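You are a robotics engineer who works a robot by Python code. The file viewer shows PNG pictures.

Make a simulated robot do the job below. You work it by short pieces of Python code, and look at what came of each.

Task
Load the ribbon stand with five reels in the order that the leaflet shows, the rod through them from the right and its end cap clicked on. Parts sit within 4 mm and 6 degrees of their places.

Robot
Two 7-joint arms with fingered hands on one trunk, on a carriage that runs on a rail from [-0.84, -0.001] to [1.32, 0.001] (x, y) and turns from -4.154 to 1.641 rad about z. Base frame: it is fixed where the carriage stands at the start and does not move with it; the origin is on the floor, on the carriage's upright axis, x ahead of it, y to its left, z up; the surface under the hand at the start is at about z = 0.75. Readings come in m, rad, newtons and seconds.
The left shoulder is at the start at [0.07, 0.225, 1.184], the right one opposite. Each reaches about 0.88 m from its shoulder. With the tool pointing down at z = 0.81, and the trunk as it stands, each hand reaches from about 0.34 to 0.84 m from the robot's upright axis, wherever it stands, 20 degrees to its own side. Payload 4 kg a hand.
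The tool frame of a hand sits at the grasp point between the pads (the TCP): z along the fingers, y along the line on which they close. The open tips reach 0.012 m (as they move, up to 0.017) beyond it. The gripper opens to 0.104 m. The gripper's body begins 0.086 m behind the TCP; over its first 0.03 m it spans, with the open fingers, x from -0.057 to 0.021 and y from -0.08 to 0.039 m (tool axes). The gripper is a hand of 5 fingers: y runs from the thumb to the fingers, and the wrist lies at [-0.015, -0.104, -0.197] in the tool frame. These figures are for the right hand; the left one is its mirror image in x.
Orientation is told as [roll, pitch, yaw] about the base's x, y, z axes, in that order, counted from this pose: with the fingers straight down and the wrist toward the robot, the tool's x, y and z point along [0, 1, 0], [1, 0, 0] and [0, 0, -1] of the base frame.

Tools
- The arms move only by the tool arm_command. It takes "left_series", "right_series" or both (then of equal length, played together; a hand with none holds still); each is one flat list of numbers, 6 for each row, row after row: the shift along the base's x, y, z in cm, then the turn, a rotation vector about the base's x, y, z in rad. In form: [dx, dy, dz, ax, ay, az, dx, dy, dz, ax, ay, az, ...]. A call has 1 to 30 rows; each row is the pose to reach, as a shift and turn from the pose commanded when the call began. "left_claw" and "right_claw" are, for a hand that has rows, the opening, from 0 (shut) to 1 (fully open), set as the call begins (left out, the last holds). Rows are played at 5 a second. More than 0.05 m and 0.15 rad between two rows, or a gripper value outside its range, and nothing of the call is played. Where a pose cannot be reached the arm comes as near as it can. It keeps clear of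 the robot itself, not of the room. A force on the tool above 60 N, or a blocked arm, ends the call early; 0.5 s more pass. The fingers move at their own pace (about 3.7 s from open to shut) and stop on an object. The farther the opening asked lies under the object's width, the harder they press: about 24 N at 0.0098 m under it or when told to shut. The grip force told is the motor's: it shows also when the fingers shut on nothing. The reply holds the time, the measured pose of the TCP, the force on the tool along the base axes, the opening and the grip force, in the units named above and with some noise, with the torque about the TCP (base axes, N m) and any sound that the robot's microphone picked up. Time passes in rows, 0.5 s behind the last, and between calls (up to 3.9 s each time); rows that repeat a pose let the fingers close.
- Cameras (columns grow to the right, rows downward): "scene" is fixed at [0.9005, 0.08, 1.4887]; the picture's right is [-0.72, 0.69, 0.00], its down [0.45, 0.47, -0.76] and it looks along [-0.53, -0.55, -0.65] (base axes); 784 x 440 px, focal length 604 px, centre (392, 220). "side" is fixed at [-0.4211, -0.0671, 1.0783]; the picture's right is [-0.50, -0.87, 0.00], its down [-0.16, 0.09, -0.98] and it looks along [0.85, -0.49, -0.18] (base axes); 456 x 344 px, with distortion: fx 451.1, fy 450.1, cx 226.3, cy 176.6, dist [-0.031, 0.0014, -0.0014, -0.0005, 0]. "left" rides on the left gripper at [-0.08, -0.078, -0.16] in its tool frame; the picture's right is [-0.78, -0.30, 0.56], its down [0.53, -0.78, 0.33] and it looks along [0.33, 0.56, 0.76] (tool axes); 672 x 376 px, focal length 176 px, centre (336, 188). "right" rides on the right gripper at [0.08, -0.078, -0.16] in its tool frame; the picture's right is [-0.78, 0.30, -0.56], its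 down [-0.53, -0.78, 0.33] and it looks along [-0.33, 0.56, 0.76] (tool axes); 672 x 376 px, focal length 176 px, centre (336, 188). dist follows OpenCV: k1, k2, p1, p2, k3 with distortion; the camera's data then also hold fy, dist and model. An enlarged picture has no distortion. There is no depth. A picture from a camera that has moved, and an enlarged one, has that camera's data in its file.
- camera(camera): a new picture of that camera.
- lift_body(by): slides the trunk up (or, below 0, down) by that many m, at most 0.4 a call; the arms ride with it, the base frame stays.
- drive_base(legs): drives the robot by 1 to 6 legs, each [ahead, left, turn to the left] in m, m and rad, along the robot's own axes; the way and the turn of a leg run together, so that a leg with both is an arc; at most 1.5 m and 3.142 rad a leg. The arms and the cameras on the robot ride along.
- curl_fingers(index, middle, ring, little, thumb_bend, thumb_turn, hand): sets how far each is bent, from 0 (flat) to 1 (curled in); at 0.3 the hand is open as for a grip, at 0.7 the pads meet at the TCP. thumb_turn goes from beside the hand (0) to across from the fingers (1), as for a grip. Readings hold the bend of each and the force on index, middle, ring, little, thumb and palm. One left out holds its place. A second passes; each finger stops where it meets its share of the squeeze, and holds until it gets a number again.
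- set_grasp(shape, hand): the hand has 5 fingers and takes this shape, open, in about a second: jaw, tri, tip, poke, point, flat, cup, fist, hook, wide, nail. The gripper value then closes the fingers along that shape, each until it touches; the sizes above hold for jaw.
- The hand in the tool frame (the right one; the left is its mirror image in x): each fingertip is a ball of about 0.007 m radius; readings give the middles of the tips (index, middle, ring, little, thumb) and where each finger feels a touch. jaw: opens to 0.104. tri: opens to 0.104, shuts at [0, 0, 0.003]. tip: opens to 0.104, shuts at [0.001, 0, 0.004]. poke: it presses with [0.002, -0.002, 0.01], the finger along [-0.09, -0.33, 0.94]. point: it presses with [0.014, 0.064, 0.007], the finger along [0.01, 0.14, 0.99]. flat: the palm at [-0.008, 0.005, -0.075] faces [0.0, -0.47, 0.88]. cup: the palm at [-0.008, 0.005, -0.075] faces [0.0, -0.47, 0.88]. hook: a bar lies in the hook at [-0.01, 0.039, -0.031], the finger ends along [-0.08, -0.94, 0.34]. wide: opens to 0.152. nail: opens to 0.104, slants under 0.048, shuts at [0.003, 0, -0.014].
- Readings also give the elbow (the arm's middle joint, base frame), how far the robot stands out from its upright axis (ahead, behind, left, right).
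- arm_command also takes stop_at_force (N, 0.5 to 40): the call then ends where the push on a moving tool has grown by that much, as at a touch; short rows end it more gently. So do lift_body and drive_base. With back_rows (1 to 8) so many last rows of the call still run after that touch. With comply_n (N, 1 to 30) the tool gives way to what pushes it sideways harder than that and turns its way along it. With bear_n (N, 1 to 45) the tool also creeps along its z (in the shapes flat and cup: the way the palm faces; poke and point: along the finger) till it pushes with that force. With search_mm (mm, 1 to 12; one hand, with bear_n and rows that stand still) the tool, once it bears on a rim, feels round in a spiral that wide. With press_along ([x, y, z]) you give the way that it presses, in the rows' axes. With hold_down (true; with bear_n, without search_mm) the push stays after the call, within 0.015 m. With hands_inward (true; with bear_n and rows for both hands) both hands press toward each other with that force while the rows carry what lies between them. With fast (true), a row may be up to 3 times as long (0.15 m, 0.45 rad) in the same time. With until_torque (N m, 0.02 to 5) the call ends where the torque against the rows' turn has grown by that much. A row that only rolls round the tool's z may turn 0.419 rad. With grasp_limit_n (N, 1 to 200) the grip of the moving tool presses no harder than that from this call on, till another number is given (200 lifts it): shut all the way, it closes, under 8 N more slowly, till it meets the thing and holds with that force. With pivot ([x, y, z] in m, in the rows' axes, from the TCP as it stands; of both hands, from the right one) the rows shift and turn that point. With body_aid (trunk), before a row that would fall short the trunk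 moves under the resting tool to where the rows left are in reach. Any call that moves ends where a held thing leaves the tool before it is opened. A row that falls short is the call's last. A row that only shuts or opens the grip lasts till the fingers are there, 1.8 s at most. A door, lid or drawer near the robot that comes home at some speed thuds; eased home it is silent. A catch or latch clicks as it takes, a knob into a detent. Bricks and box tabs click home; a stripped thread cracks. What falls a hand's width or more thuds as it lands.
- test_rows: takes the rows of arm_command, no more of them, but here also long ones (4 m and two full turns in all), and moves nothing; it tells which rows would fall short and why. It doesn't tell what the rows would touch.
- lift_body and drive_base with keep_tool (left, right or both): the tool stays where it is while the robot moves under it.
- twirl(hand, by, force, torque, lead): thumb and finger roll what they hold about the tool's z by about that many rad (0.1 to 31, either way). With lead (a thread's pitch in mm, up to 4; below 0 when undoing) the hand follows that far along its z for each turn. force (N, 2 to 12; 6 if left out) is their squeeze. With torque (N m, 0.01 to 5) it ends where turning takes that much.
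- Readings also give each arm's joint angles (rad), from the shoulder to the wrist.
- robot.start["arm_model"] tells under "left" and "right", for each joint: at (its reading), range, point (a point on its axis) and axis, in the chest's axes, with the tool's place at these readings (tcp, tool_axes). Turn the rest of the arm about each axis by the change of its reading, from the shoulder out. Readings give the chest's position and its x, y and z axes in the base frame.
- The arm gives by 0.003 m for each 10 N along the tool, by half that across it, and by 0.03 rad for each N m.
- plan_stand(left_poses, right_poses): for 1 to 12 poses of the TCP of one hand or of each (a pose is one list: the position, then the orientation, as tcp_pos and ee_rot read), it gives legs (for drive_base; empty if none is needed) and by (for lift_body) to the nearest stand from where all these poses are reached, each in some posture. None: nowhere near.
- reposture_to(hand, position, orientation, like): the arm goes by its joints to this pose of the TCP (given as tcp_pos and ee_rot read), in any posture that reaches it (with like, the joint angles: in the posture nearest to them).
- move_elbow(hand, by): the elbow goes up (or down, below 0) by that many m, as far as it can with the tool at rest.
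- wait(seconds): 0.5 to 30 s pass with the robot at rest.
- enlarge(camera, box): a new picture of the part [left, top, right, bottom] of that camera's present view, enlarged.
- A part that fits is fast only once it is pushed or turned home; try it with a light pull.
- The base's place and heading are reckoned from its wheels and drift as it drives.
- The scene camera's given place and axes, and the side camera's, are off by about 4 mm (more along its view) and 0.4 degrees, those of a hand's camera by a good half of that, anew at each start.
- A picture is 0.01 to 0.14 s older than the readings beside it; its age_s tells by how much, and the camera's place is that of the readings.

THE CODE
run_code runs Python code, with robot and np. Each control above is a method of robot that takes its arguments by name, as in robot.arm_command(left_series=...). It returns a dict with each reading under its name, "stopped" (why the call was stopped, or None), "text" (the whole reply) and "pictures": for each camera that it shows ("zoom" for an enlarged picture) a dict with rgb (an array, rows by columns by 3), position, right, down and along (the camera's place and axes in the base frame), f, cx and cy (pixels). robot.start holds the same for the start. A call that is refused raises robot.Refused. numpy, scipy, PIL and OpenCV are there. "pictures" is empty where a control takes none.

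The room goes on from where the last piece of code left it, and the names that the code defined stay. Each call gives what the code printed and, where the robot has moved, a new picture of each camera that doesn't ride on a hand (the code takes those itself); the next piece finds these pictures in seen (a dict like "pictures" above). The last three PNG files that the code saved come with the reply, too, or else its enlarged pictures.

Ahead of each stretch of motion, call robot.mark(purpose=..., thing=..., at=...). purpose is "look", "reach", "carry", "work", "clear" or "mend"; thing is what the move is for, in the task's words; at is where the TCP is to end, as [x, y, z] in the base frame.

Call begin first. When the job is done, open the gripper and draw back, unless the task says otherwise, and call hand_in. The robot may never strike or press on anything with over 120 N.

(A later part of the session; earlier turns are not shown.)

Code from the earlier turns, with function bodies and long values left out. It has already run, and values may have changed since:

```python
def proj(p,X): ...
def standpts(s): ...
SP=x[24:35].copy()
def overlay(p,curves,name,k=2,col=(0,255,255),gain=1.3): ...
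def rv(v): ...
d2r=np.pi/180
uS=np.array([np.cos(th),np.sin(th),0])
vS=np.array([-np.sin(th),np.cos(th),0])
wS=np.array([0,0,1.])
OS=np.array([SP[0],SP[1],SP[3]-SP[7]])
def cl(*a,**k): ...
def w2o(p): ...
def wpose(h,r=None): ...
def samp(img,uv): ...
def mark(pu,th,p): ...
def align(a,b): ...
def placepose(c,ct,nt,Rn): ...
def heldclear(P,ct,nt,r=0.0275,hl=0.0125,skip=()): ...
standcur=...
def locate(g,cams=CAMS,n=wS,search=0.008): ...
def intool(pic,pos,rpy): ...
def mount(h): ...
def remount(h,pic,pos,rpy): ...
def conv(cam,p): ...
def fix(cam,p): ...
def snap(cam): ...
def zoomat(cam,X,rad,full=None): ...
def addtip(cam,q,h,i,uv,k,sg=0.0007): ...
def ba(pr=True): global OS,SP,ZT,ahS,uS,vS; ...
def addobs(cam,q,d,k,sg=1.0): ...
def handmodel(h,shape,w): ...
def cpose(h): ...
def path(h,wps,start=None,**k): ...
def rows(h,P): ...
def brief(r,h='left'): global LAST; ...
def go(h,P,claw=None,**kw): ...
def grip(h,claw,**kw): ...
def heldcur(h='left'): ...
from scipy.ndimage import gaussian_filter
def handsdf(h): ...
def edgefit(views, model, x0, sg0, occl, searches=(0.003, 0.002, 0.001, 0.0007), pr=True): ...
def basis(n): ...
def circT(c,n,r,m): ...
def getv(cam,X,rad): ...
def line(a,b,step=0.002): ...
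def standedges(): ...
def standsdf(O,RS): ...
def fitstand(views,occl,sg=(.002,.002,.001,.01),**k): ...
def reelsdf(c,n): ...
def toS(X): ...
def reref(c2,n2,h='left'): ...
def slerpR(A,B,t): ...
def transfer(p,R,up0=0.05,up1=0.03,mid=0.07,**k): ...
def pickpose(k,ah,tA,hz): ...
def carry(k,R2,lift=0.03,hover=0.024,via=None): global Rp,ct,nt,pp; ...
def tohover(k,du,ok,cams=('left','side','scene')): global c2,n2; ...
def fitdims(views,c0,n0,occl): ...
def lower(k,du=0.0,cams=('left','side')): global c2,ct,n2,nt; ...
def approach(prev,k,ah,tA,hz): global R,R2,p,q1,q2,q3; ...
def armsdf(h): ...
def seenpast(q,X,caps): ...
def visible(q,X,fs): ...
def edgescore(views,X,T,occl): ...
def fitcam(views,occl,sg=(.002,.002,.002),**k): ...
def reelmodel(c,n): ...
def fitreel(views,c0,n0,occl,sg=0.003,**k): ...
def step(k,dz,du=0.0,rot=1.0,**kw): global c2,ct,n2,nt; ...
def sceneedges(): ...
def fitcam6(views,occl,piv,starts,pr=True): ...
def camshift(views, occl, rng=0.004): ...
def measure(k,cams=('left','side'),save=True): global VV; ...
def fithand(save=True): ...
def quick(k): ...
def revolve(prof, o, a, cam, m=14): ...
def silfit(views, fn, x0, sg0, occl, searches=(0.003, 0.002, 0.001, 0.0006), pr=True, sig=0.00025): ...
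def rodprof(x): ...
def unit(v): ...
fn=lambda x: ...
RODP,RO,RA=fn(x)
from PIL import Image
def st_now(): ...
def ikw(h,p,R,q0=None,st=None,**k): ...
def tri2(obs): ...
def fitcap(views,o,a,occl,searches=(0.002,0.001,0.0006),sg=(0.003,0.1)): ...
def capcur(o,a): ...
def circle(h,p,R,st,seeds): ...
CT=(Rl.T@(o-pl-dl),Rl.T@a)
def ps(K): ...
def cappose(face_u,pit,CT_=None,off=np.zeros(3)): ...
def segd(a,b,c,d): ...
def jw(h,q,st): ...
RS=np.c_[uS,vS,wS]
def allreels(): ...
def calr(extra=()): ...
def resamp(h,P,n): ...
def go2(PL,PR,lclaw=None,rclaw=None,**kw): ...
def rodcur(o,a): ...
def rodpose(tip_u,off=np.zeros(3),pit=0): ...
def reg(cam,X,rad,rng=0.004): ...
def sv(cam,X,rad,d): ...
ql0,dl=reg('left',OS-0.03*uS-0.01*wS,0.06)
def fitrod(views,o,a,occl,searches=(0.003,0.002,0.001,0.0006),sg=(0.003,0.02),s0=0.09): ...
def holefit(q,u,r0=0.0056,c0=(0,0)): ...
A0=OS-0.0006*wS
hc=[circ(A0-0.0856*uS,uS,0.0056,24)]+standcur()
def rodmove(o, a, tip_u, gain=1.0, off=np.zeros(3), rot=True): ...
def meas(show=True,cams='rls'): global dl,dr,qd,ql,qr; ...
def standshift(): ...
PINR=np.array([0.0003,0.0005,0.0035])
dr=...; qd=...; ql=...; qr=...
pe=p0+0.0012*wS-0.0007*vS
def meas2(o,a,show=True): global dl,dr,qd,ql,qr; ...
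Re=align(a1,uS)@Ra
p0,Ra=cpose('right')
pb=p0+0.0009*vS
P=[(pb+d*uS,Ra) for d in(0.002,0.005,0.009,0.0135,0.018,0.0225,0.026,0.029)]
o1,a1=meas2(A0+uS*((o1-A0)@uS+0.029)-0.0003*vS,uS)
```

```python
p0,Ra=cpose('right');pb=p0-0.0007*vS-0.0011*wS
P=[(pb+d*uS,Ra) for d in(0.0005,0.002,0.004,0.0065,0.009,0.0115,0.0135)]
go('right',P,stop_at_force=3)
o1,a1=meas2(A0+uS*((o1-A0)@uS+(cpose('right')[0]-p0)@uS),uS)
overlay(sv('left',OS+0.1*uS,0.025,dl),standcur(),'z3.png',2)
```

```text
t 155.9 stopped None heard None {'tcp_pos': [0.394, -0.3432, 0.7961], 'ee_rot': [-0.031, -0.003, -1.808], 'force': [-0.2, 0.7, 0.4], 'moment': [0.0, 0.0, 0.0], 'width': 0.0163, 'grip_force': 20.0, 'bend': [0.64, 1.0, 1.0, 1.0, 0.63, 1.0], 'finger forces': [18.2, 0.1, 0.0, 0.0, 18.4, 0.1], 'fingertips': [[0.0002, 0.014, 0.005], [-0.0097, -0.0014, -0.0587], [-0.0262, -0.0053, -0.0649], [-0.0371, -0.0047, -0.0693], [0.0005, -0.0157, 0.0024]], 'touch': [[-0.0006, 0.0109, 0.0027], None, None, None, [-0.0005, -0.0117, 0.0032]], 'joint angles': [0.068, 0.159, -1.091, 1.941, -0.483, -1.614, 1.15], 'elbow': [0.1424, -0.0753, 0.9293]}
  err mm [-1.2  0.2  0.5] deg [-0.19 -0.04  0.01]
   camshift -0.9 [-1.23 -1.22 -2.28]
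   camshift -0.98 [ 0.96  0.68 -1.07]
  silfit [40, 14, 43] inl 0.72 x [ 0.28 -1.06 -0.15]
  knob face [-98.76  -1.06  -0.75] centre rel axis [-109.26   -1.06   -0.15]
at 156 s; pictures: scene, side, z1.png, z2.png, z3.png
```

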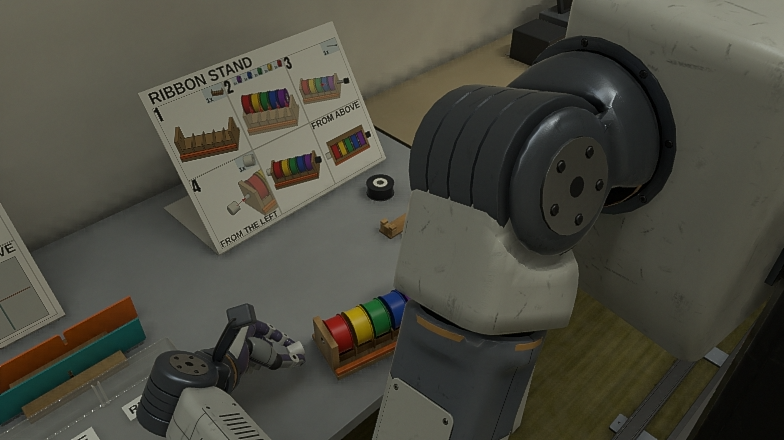

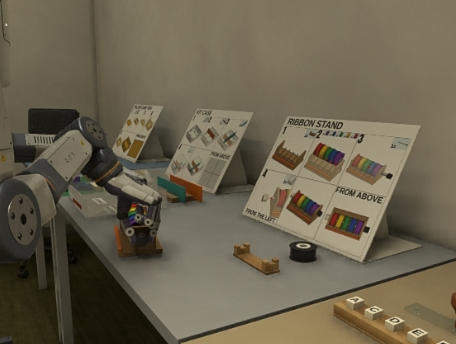

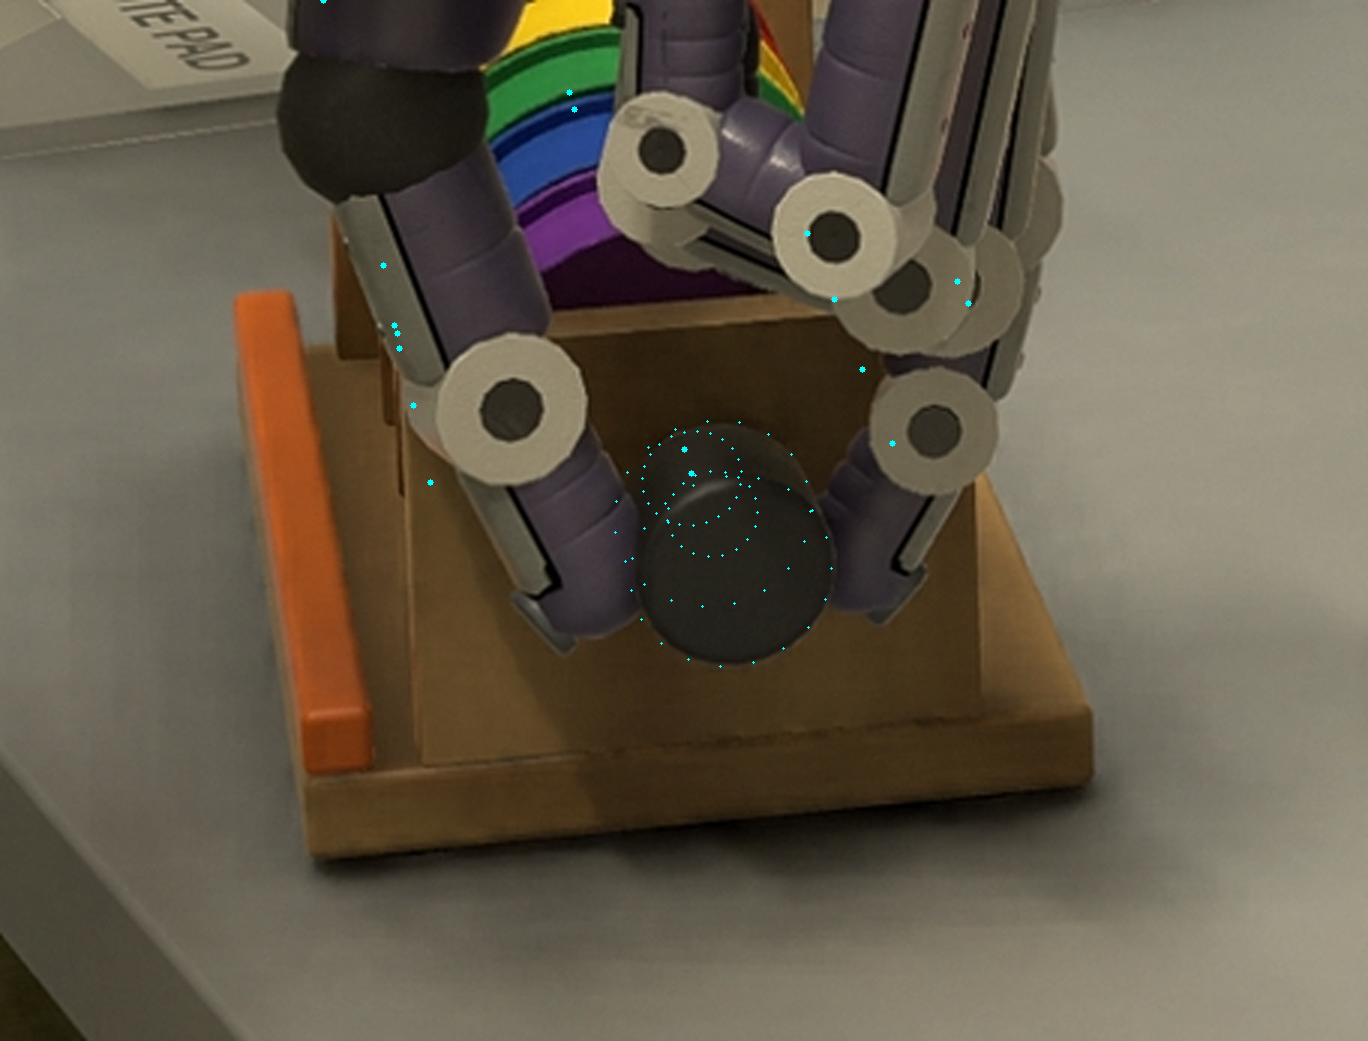

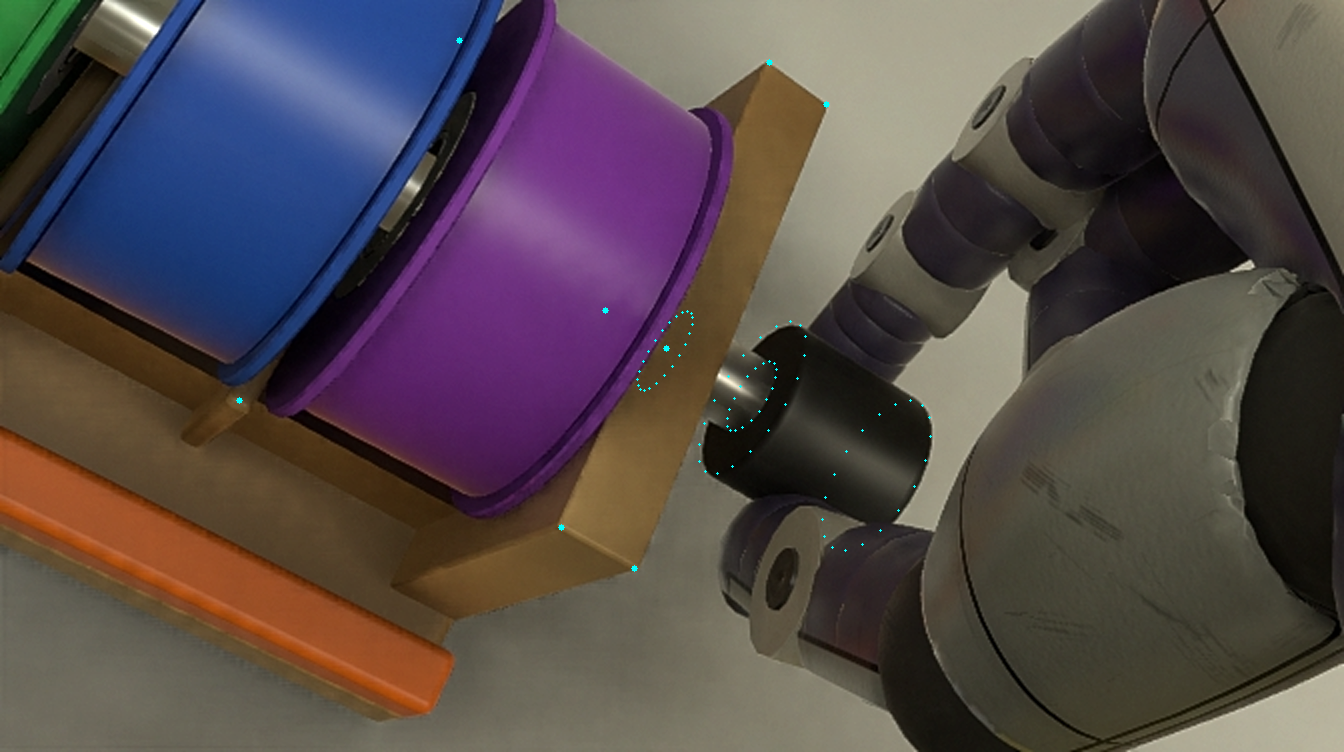

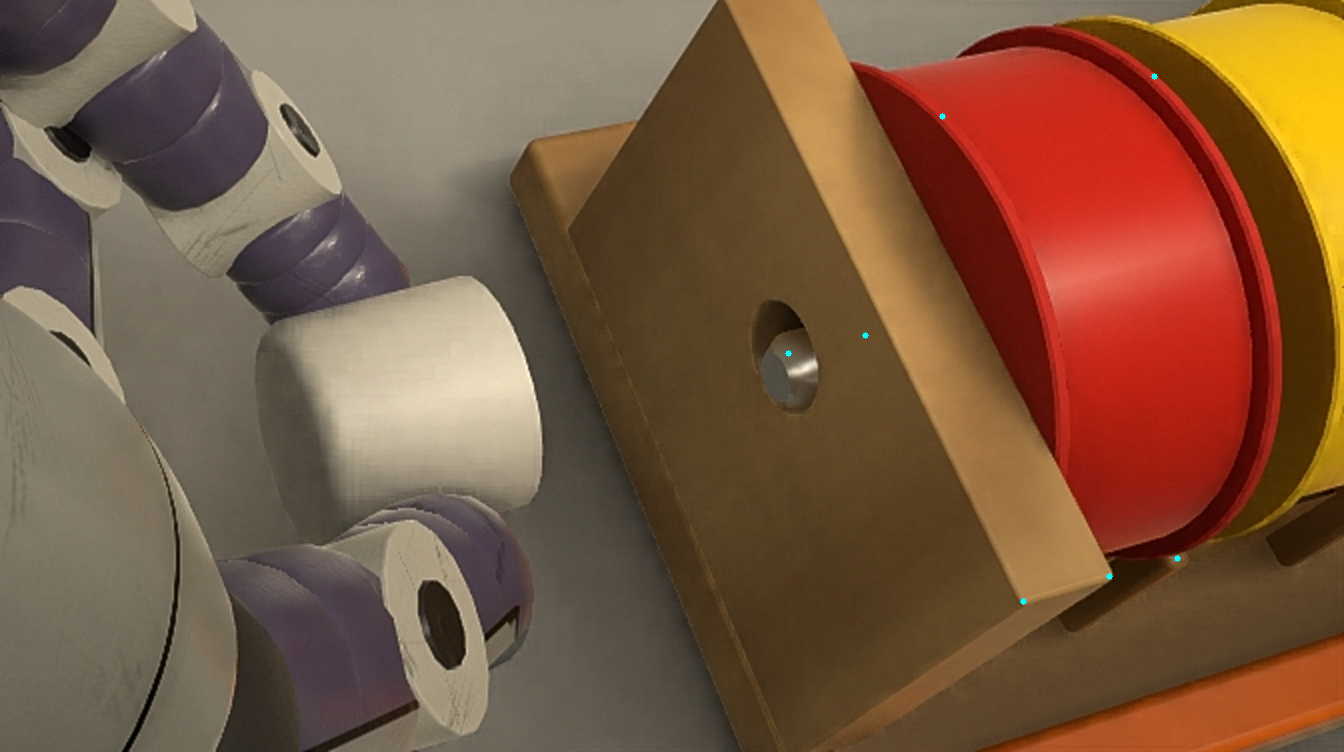

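```python
p0,Ra=cpose('right');pr_,Rr_=wpose('right');print('pinch u',(RS.T@(pr_+dr+Rr_@PINR-OS)*1000).round(1))
for ln in(0,6,12):
    Q=rv(-vS*ln*d2r);print(ln,(Q@Ra)[:,2]@uS,cl('right','tip',0.0166,pr_+dr+Rr_@PINR+0.0132*uS-Q@Rr_@PINR,Q@Rr_,None,('rod',),2))
g0=p0+Ra@PINR+0.0003*vS
P=[(g0+d*uS-rv(-vS*ln*d2r)@Ra@PINR,rv(-vS*ln*d2r)@Ra) for d,ln in((0.0005,0),(0.0015,0),(0.003,0),(0.0045,0.5),(0.0065,2.5),(0.0085,5),(0.0105,7.5),(0.012,9.5),(0.013,10))]
go('right',P,stop_at_force=3.5)
o1,a1=meas2(A0+uS*((o1-A0)@uS+(cpose('right')[0]-p0)@uS),uS)
overlay(sv('left',OS+0.1*uS,0.025,dl),standcur(),'z3.png',2)
```

```text
pinch u [-110.    -0.1    0.3]
0 -0.0323849185992693 [(-1.6, 'wallR', 'idx'), (9.9, 'purple', 'idx')]
6 0.07226612441930738 [(0.3, 'wallR', 'idx'), (11.9, 'purple', 'idx')]
12 0.17612540465608734 [(1.8, 'wallR', 'idx'), (13.4, 'purple', 'idx')]
t 158.0 stopped None heard None {'tcp_pos': [0.4059, -0.3458, 0.7959], 'ee_rot': [0.141, 0.002, -1.809], 'force': [-1.7, 0.5, 1.1], 'moment': [0.06, 0.02, -0.03], 'width': 0.0163, 'grip_force': 19.8, 'bend': [0.64, 1.0, 1.0, 1.0, 0.63, 1.0], 'finger forces': [18.3, 0.0, 0.0, 0.0, 18.2, 0.1], 'fingertips': [[0.0002, 0.014, 0.005], [-0.0097, -0.0014, -0.0587], [-0.0262, -0.0053, -0.0649], [-0.0371, -0.0047, -0.0693], [0.0005, -0.0157, 0.0024]], 'touch': [[-0.0003, 0.0109, 0.0031], None, None, None, [-0.0001, -0.0115, 0.0031]], 'joint angles': [0.024, 0.206, -1.049, 1.979, -0.429, -1.456, 1.229], 'elbow': [0.1301, -0.0571, 0.9329]}
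  err mm [-1.4  0.2  0.4] deg [ 0.14  0.03 -0.04]
   camshift -0.913 [-0.73 -1.35 -2.19]
   camshift -0.942 [ 0.89  0.63 -1.23]
  silfit [26, 7, 43] inl 0.84 x [-0.97 -0.76 -0.42]
  knob face [-87.34  -0.76  -1.02] centre rel axis [-97.84  -0.76  -0.42]
at 158 s; pictures: scene, side, z1.png, z2.png, z3.png
```

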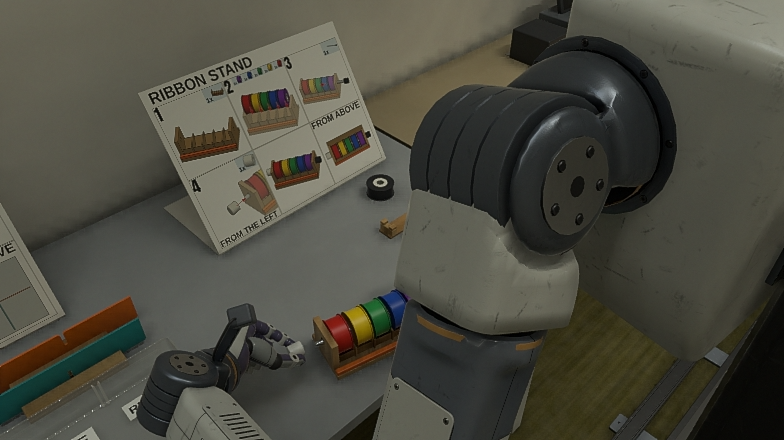

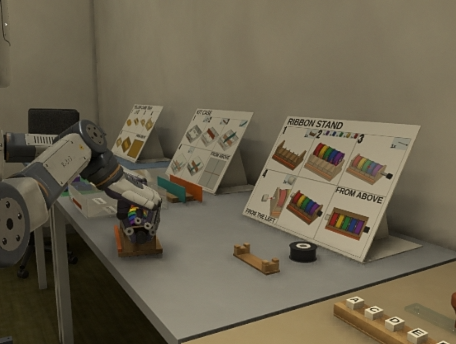

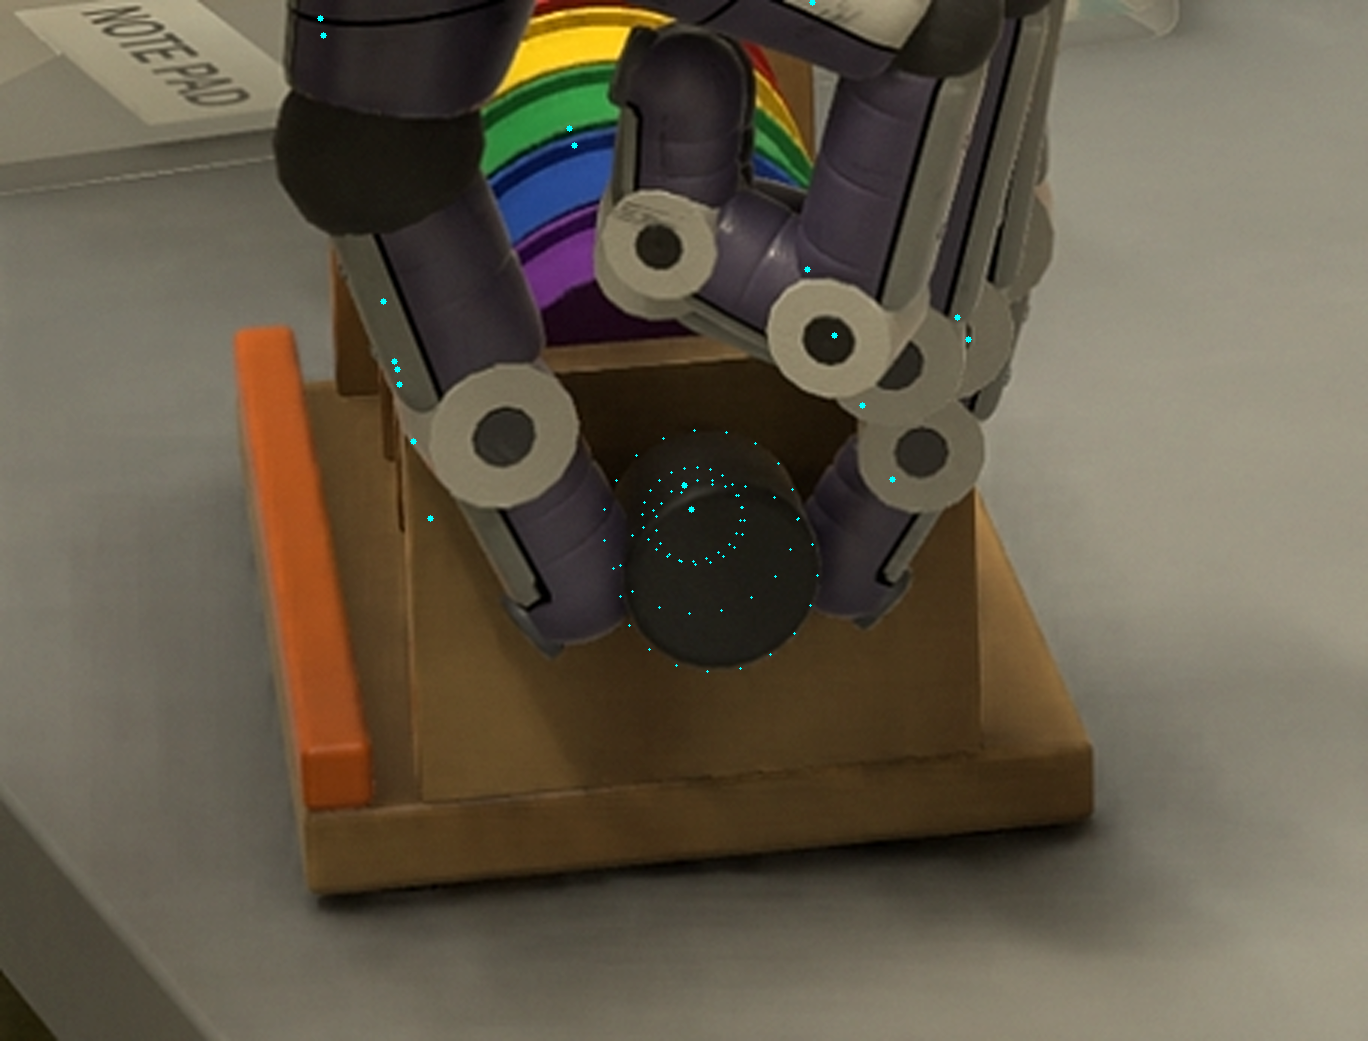

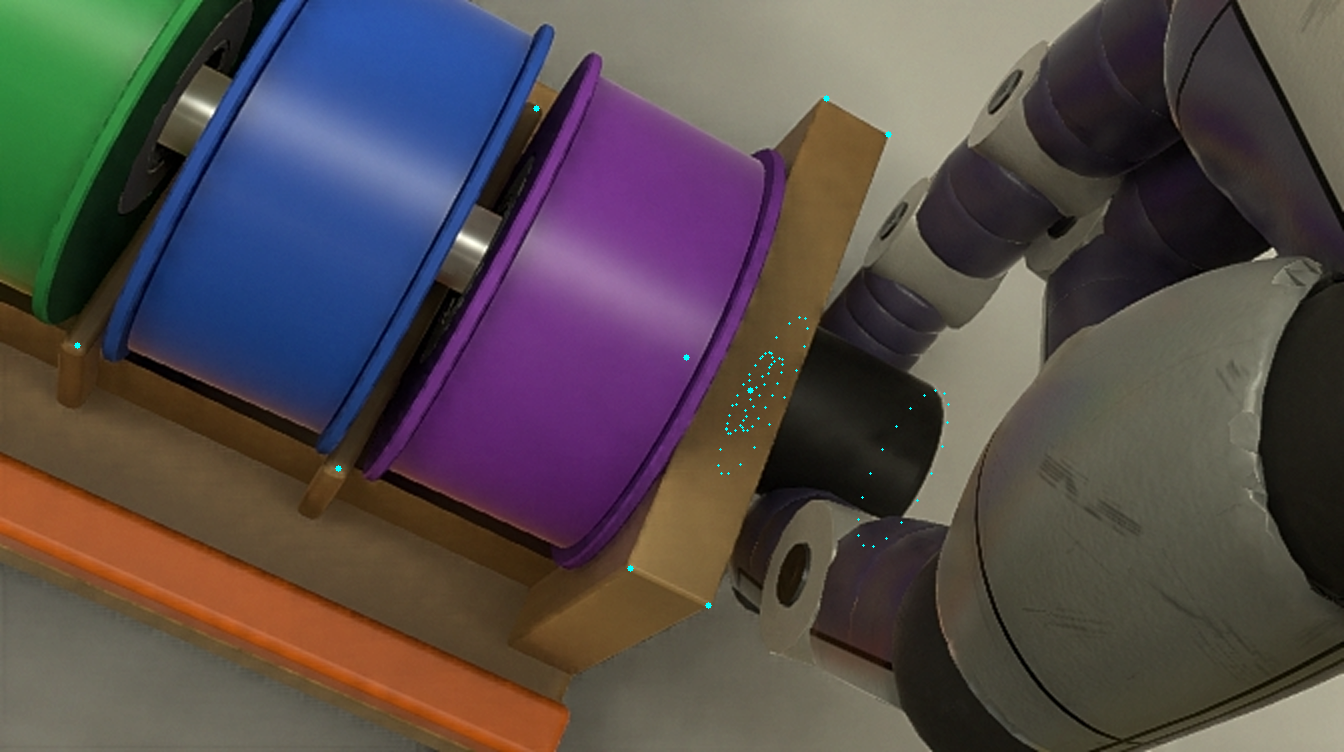

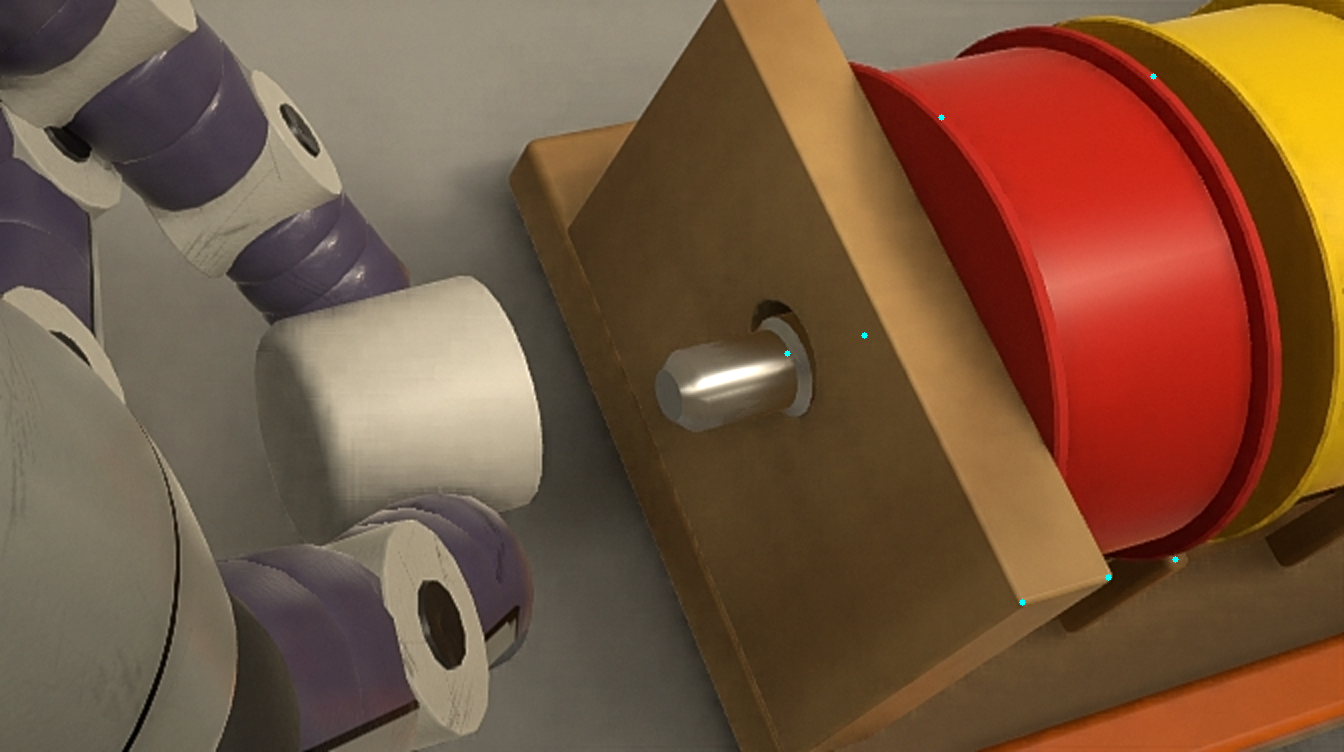

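```python
def capnow():
    pl,Rl=wpose('left');return pl+dl+Rl@CT[0],Rl@CT[1]
ql0,dl=reg('left',OS+0.05*uS-0.01*wS,0.055,0.002)
oc_,ac_=capnow();print(RS.T@(oc_-A0)*1000,RS.T@ac_)
X=A0+0.11*uS;ql=sv('left',X,0.02,dl);qs=getv('scene',X,0.02);qr=getv('right',X,0.02)
overlay(ql,capcur(oc_,ac_),'z1.png',2);overlay(qs,capcur(oc_,ac_),'z2.png',2)
if qr is not None: qr['position']=qr['position']+dr;overlay(qr,capcur(oc_,ac_)+standcur(),'z3.png',2)
else: q=snap('right');Image.fromarray(q['rgb']).resize((1344,752)).save('z3.png')
```

```text
camshift -0.971 [ 1.17  0.8  -0.91]
[116.4124  -2.1549   0.7159] [ 1.     -0.0013  0.0058]
at 158 s; pictures: z1.png, z2.png, z3.png
```

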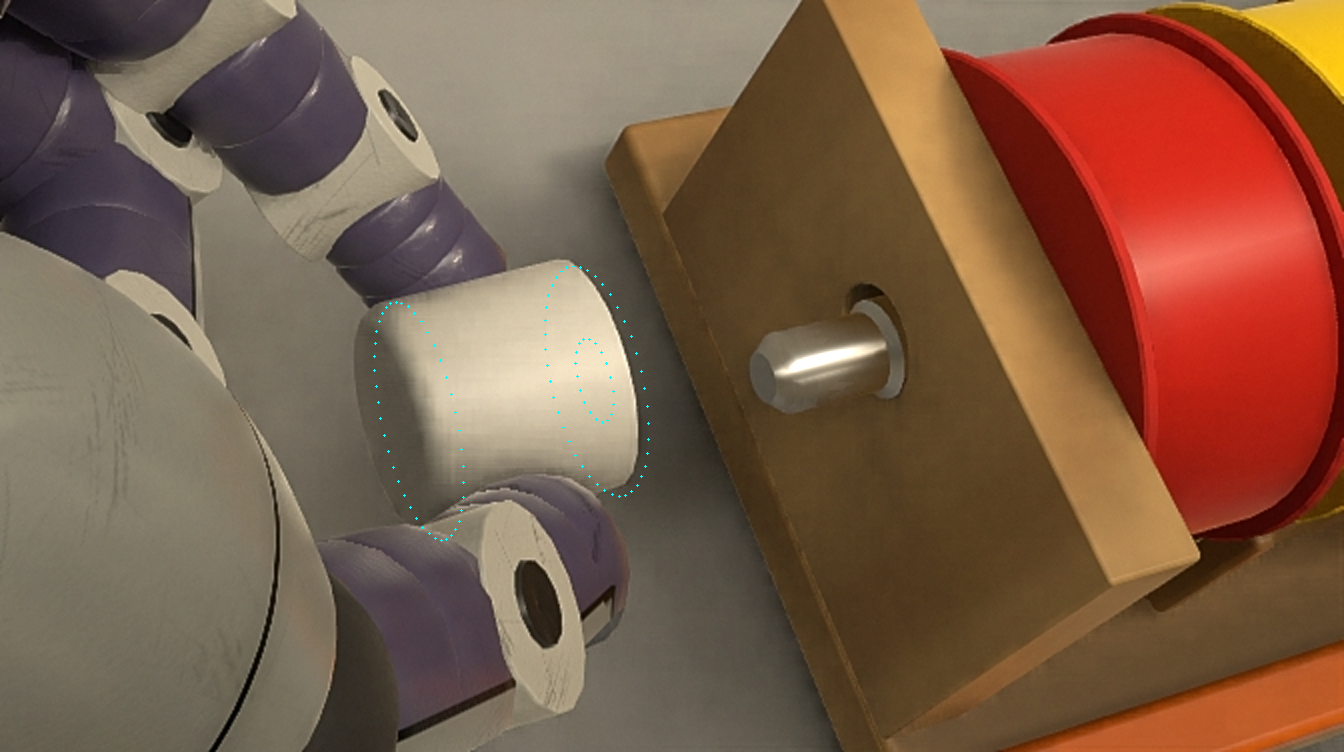

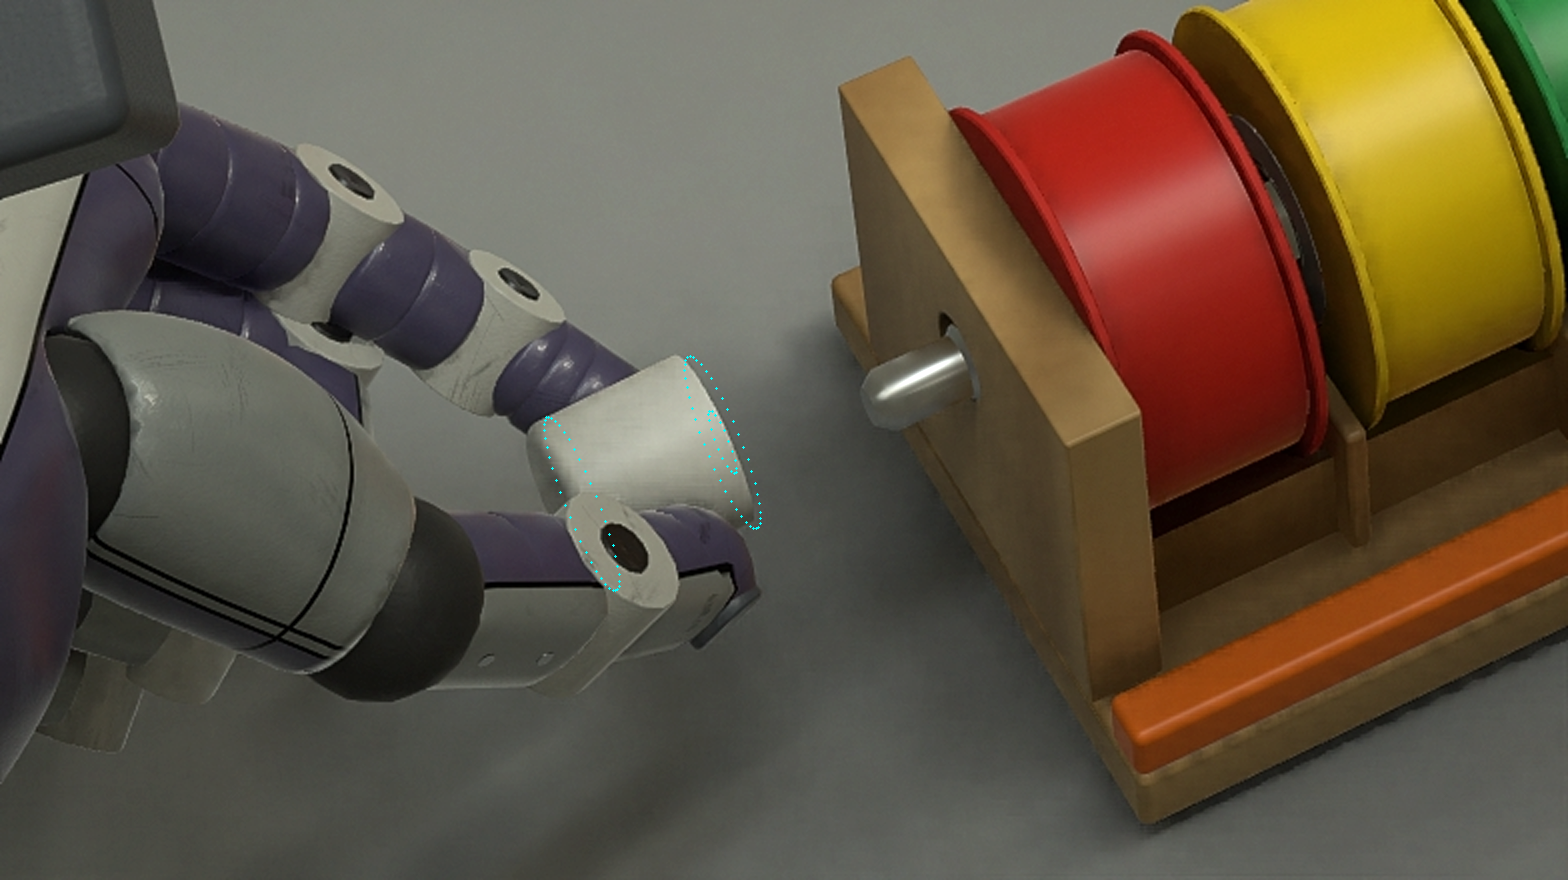

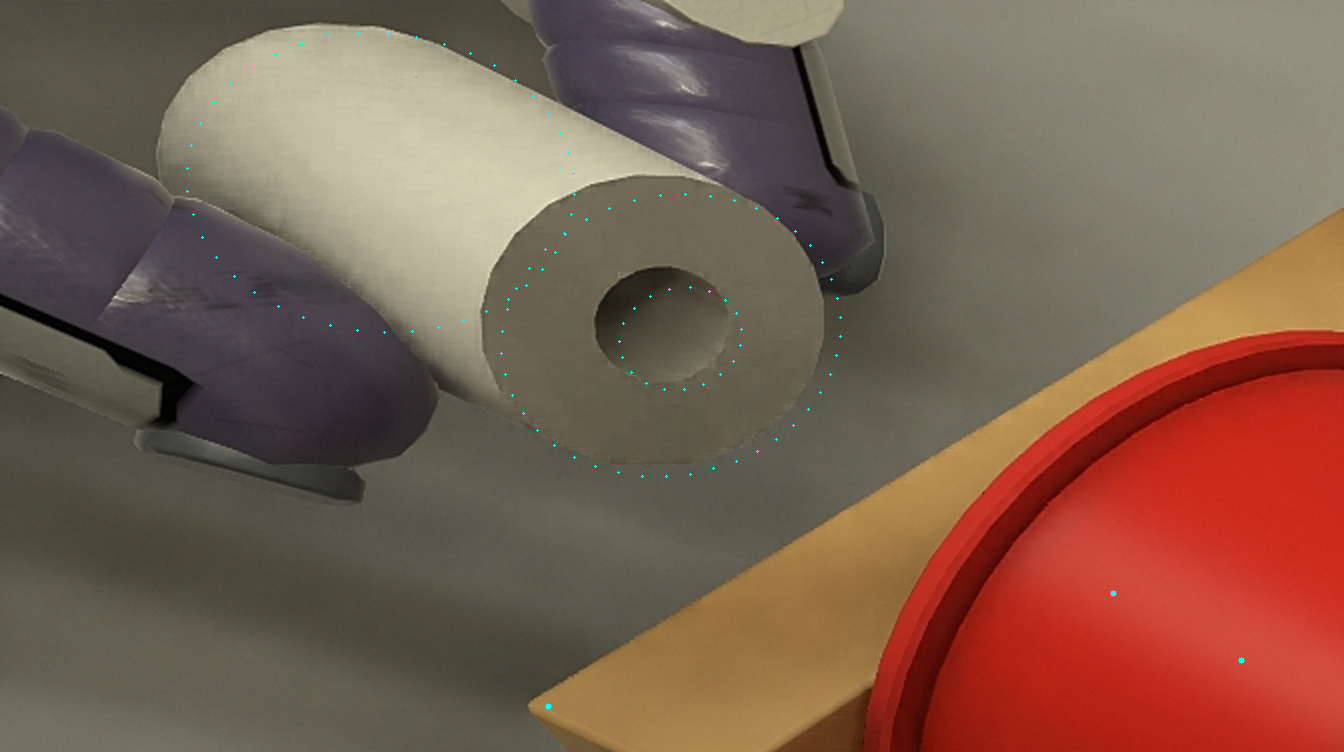

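```python
SPt=standpts(SP);print({k:(RS.T@(v-OS)*1000).round(1) for k,v in SPt.items() if (v-OS)@uS>0.07})
def wallreg(q,occl,rng=0.0015,pr=True):
    # shift of the camera across its ray so that the left wall's edges fit
    E,T=standedges();m=E[:,0]>0.07;X0=E[m]@RS.T+OS;T0=T[m]@RS.T;H,W=q['rgb'].shape[:2];uv=proj(q,X0)
    ok=visible(q,X0,occl+[standsdf(OS,RS)])&(uv[:,0]>10)&(uv[:,0]<W-10)&(uv[:,1]>10)&(uv[:,1]<H-10)
    t=proj(q,X0+1e-4*T0)-uv;t/=np.linalg.norm(t,axis=1)[:,None];n=np.c_[-t[:,1],t[:,0]][ok];X0=X0[ok]
    d=unit(OS+0.085*uS-q['position']);e1=unit(np.cross(d,wS));e2=np.cross(d,e1)
    G=[(gaussian_filter(np.sqrt(q['rgb'][...,c].astype(float)),1.5,order=(0,1)),gaussian_filter(np.sqrt(q['rgb'][...,c].astype(float)),1.5,order=(1,0))) for c in(0,2)]
    def f(x):
        uv=proj(q,X0+x[0]*e1+x[1]*e2);return -np.sqrt(np.sqrt(sum((samp(a,uv)*n[:,0]+samp(b,uv)*n[:,1])**2 for a,b in G))+0.02).mean()
    g=np.arange(-rng,rng+1e-9,0.0001);s,a,b=min((f((a,b)),a,b) for a in g for b in g)
    if pr:print('   wallreg',int(ok.sum()),round(s,3),round(a*1000,2),round(b*1000,2))
    return -(a*e1+b*e2)
PINP=[(-0.0115,0.0,0.0039,0.0016)]
def meas3(show=True):
    global dl,dr,ql,qs,qr,CT,dl3,ds3,dr3
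    oc=allreels()+[handsdf('left')]
    ql0,dl=reg('left',OS+0.05*uS-0.01*wS,0.055,0.002);qr0,dr=reg('right',OS-0.045*uS-0.015*wS,0.065,0.004);Xw=OS+0.085*uS
    dl3=dl+wallreg(sv('left',Xw-0.01*wS,0.04,dl),oc);ds3=wallreg(getv('scene',Xw,0.04),oc);dr3=dr+wallreg(sv('right',Xw+0.015*vS,0.04,dr),oc)
    o,a=capnow();X=o*0.7+0.3*(A0+0.095*uS)
    ql=sv('left',X,0.02,dl3);qs=sv('scene',X,0.02,ds3);qr=sv('right',o+0.003*uS,0.025,dr3)
    o,a=fitcap([ql,qs,qr],o,a,oc+[standsdf(OS,RS)],sg=(0.002,0.04));pl,Rl=wpose('left');CT=(Rl.T@(o-pl-dl),Rl.T@a)
    print('  cap face',(RS.T@(o-A0)*1000).round(2),'deg',(RS.T@a/d2r)[1:].round(2),'CT',CT)
    if show:
        overlay(ql,capcur(o,a)+standcur(),'z1.png',2);overlay(qs,capcur(o,a)+standcur(),'z2.png',2);overlay(qr,capcur(o,a)+standcur(),'z3.png',2)
    return o,a
oc_,ac_=meas3()
x=silfit([ql,qs],lambda x:(PINP,A0+0.099*uS+RS@x,uS),np.zeros(3),[0.002,0.0006,0.0006],[standsdf(OS,RS)],searches=(0.001,0.0006));PT_=A0+0.099*uS+RS@x;print('pin tip',(RS.T@(PT_-A0)*1000).round(2))
```

```text
{'Lif': array([76.4, 31.9, 17.4]), 'Lib': array([ 76.4, -31.9,  17.4]), 'Lih': array([76.4,  0. ,  0. ]), 'Lof': array([85.5, 31.9, 17.4]), 'Lob': array([ 85.5, -31.9,  17.4]), 'Loh': array([85.5, -0. ,  0. ])}
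   camshift -0.982 [ 1.19  0.81 -0.9 ]
   camshift -0.918 [-0.73 -1.36 -2.24]
   wallreg 139 -0.784 0.0 0.0
   wallreg 156 -0.715 -0.2 0.2
   wallreg 108 -0.692 -0.8 -0.2
  silfit [44, 33, 31] inl 0.88 x [  0.76  -0.53   0.26  20.91 -75.85]
  cap face [117.29  -3.21   0.69] deg [4.11 1.97] CT (array([-0.0082,  0.002 ,  0.0098]), array([ 0.6579, -0.1057, -0.7456]))
  silfit [32, 40] inl 0.83 x [-0.63  0.07 -1.04]
pin tip [98.37  0.07 -1.04]
at 158 s; pictures: z1.png, z2.png, z3.png
```

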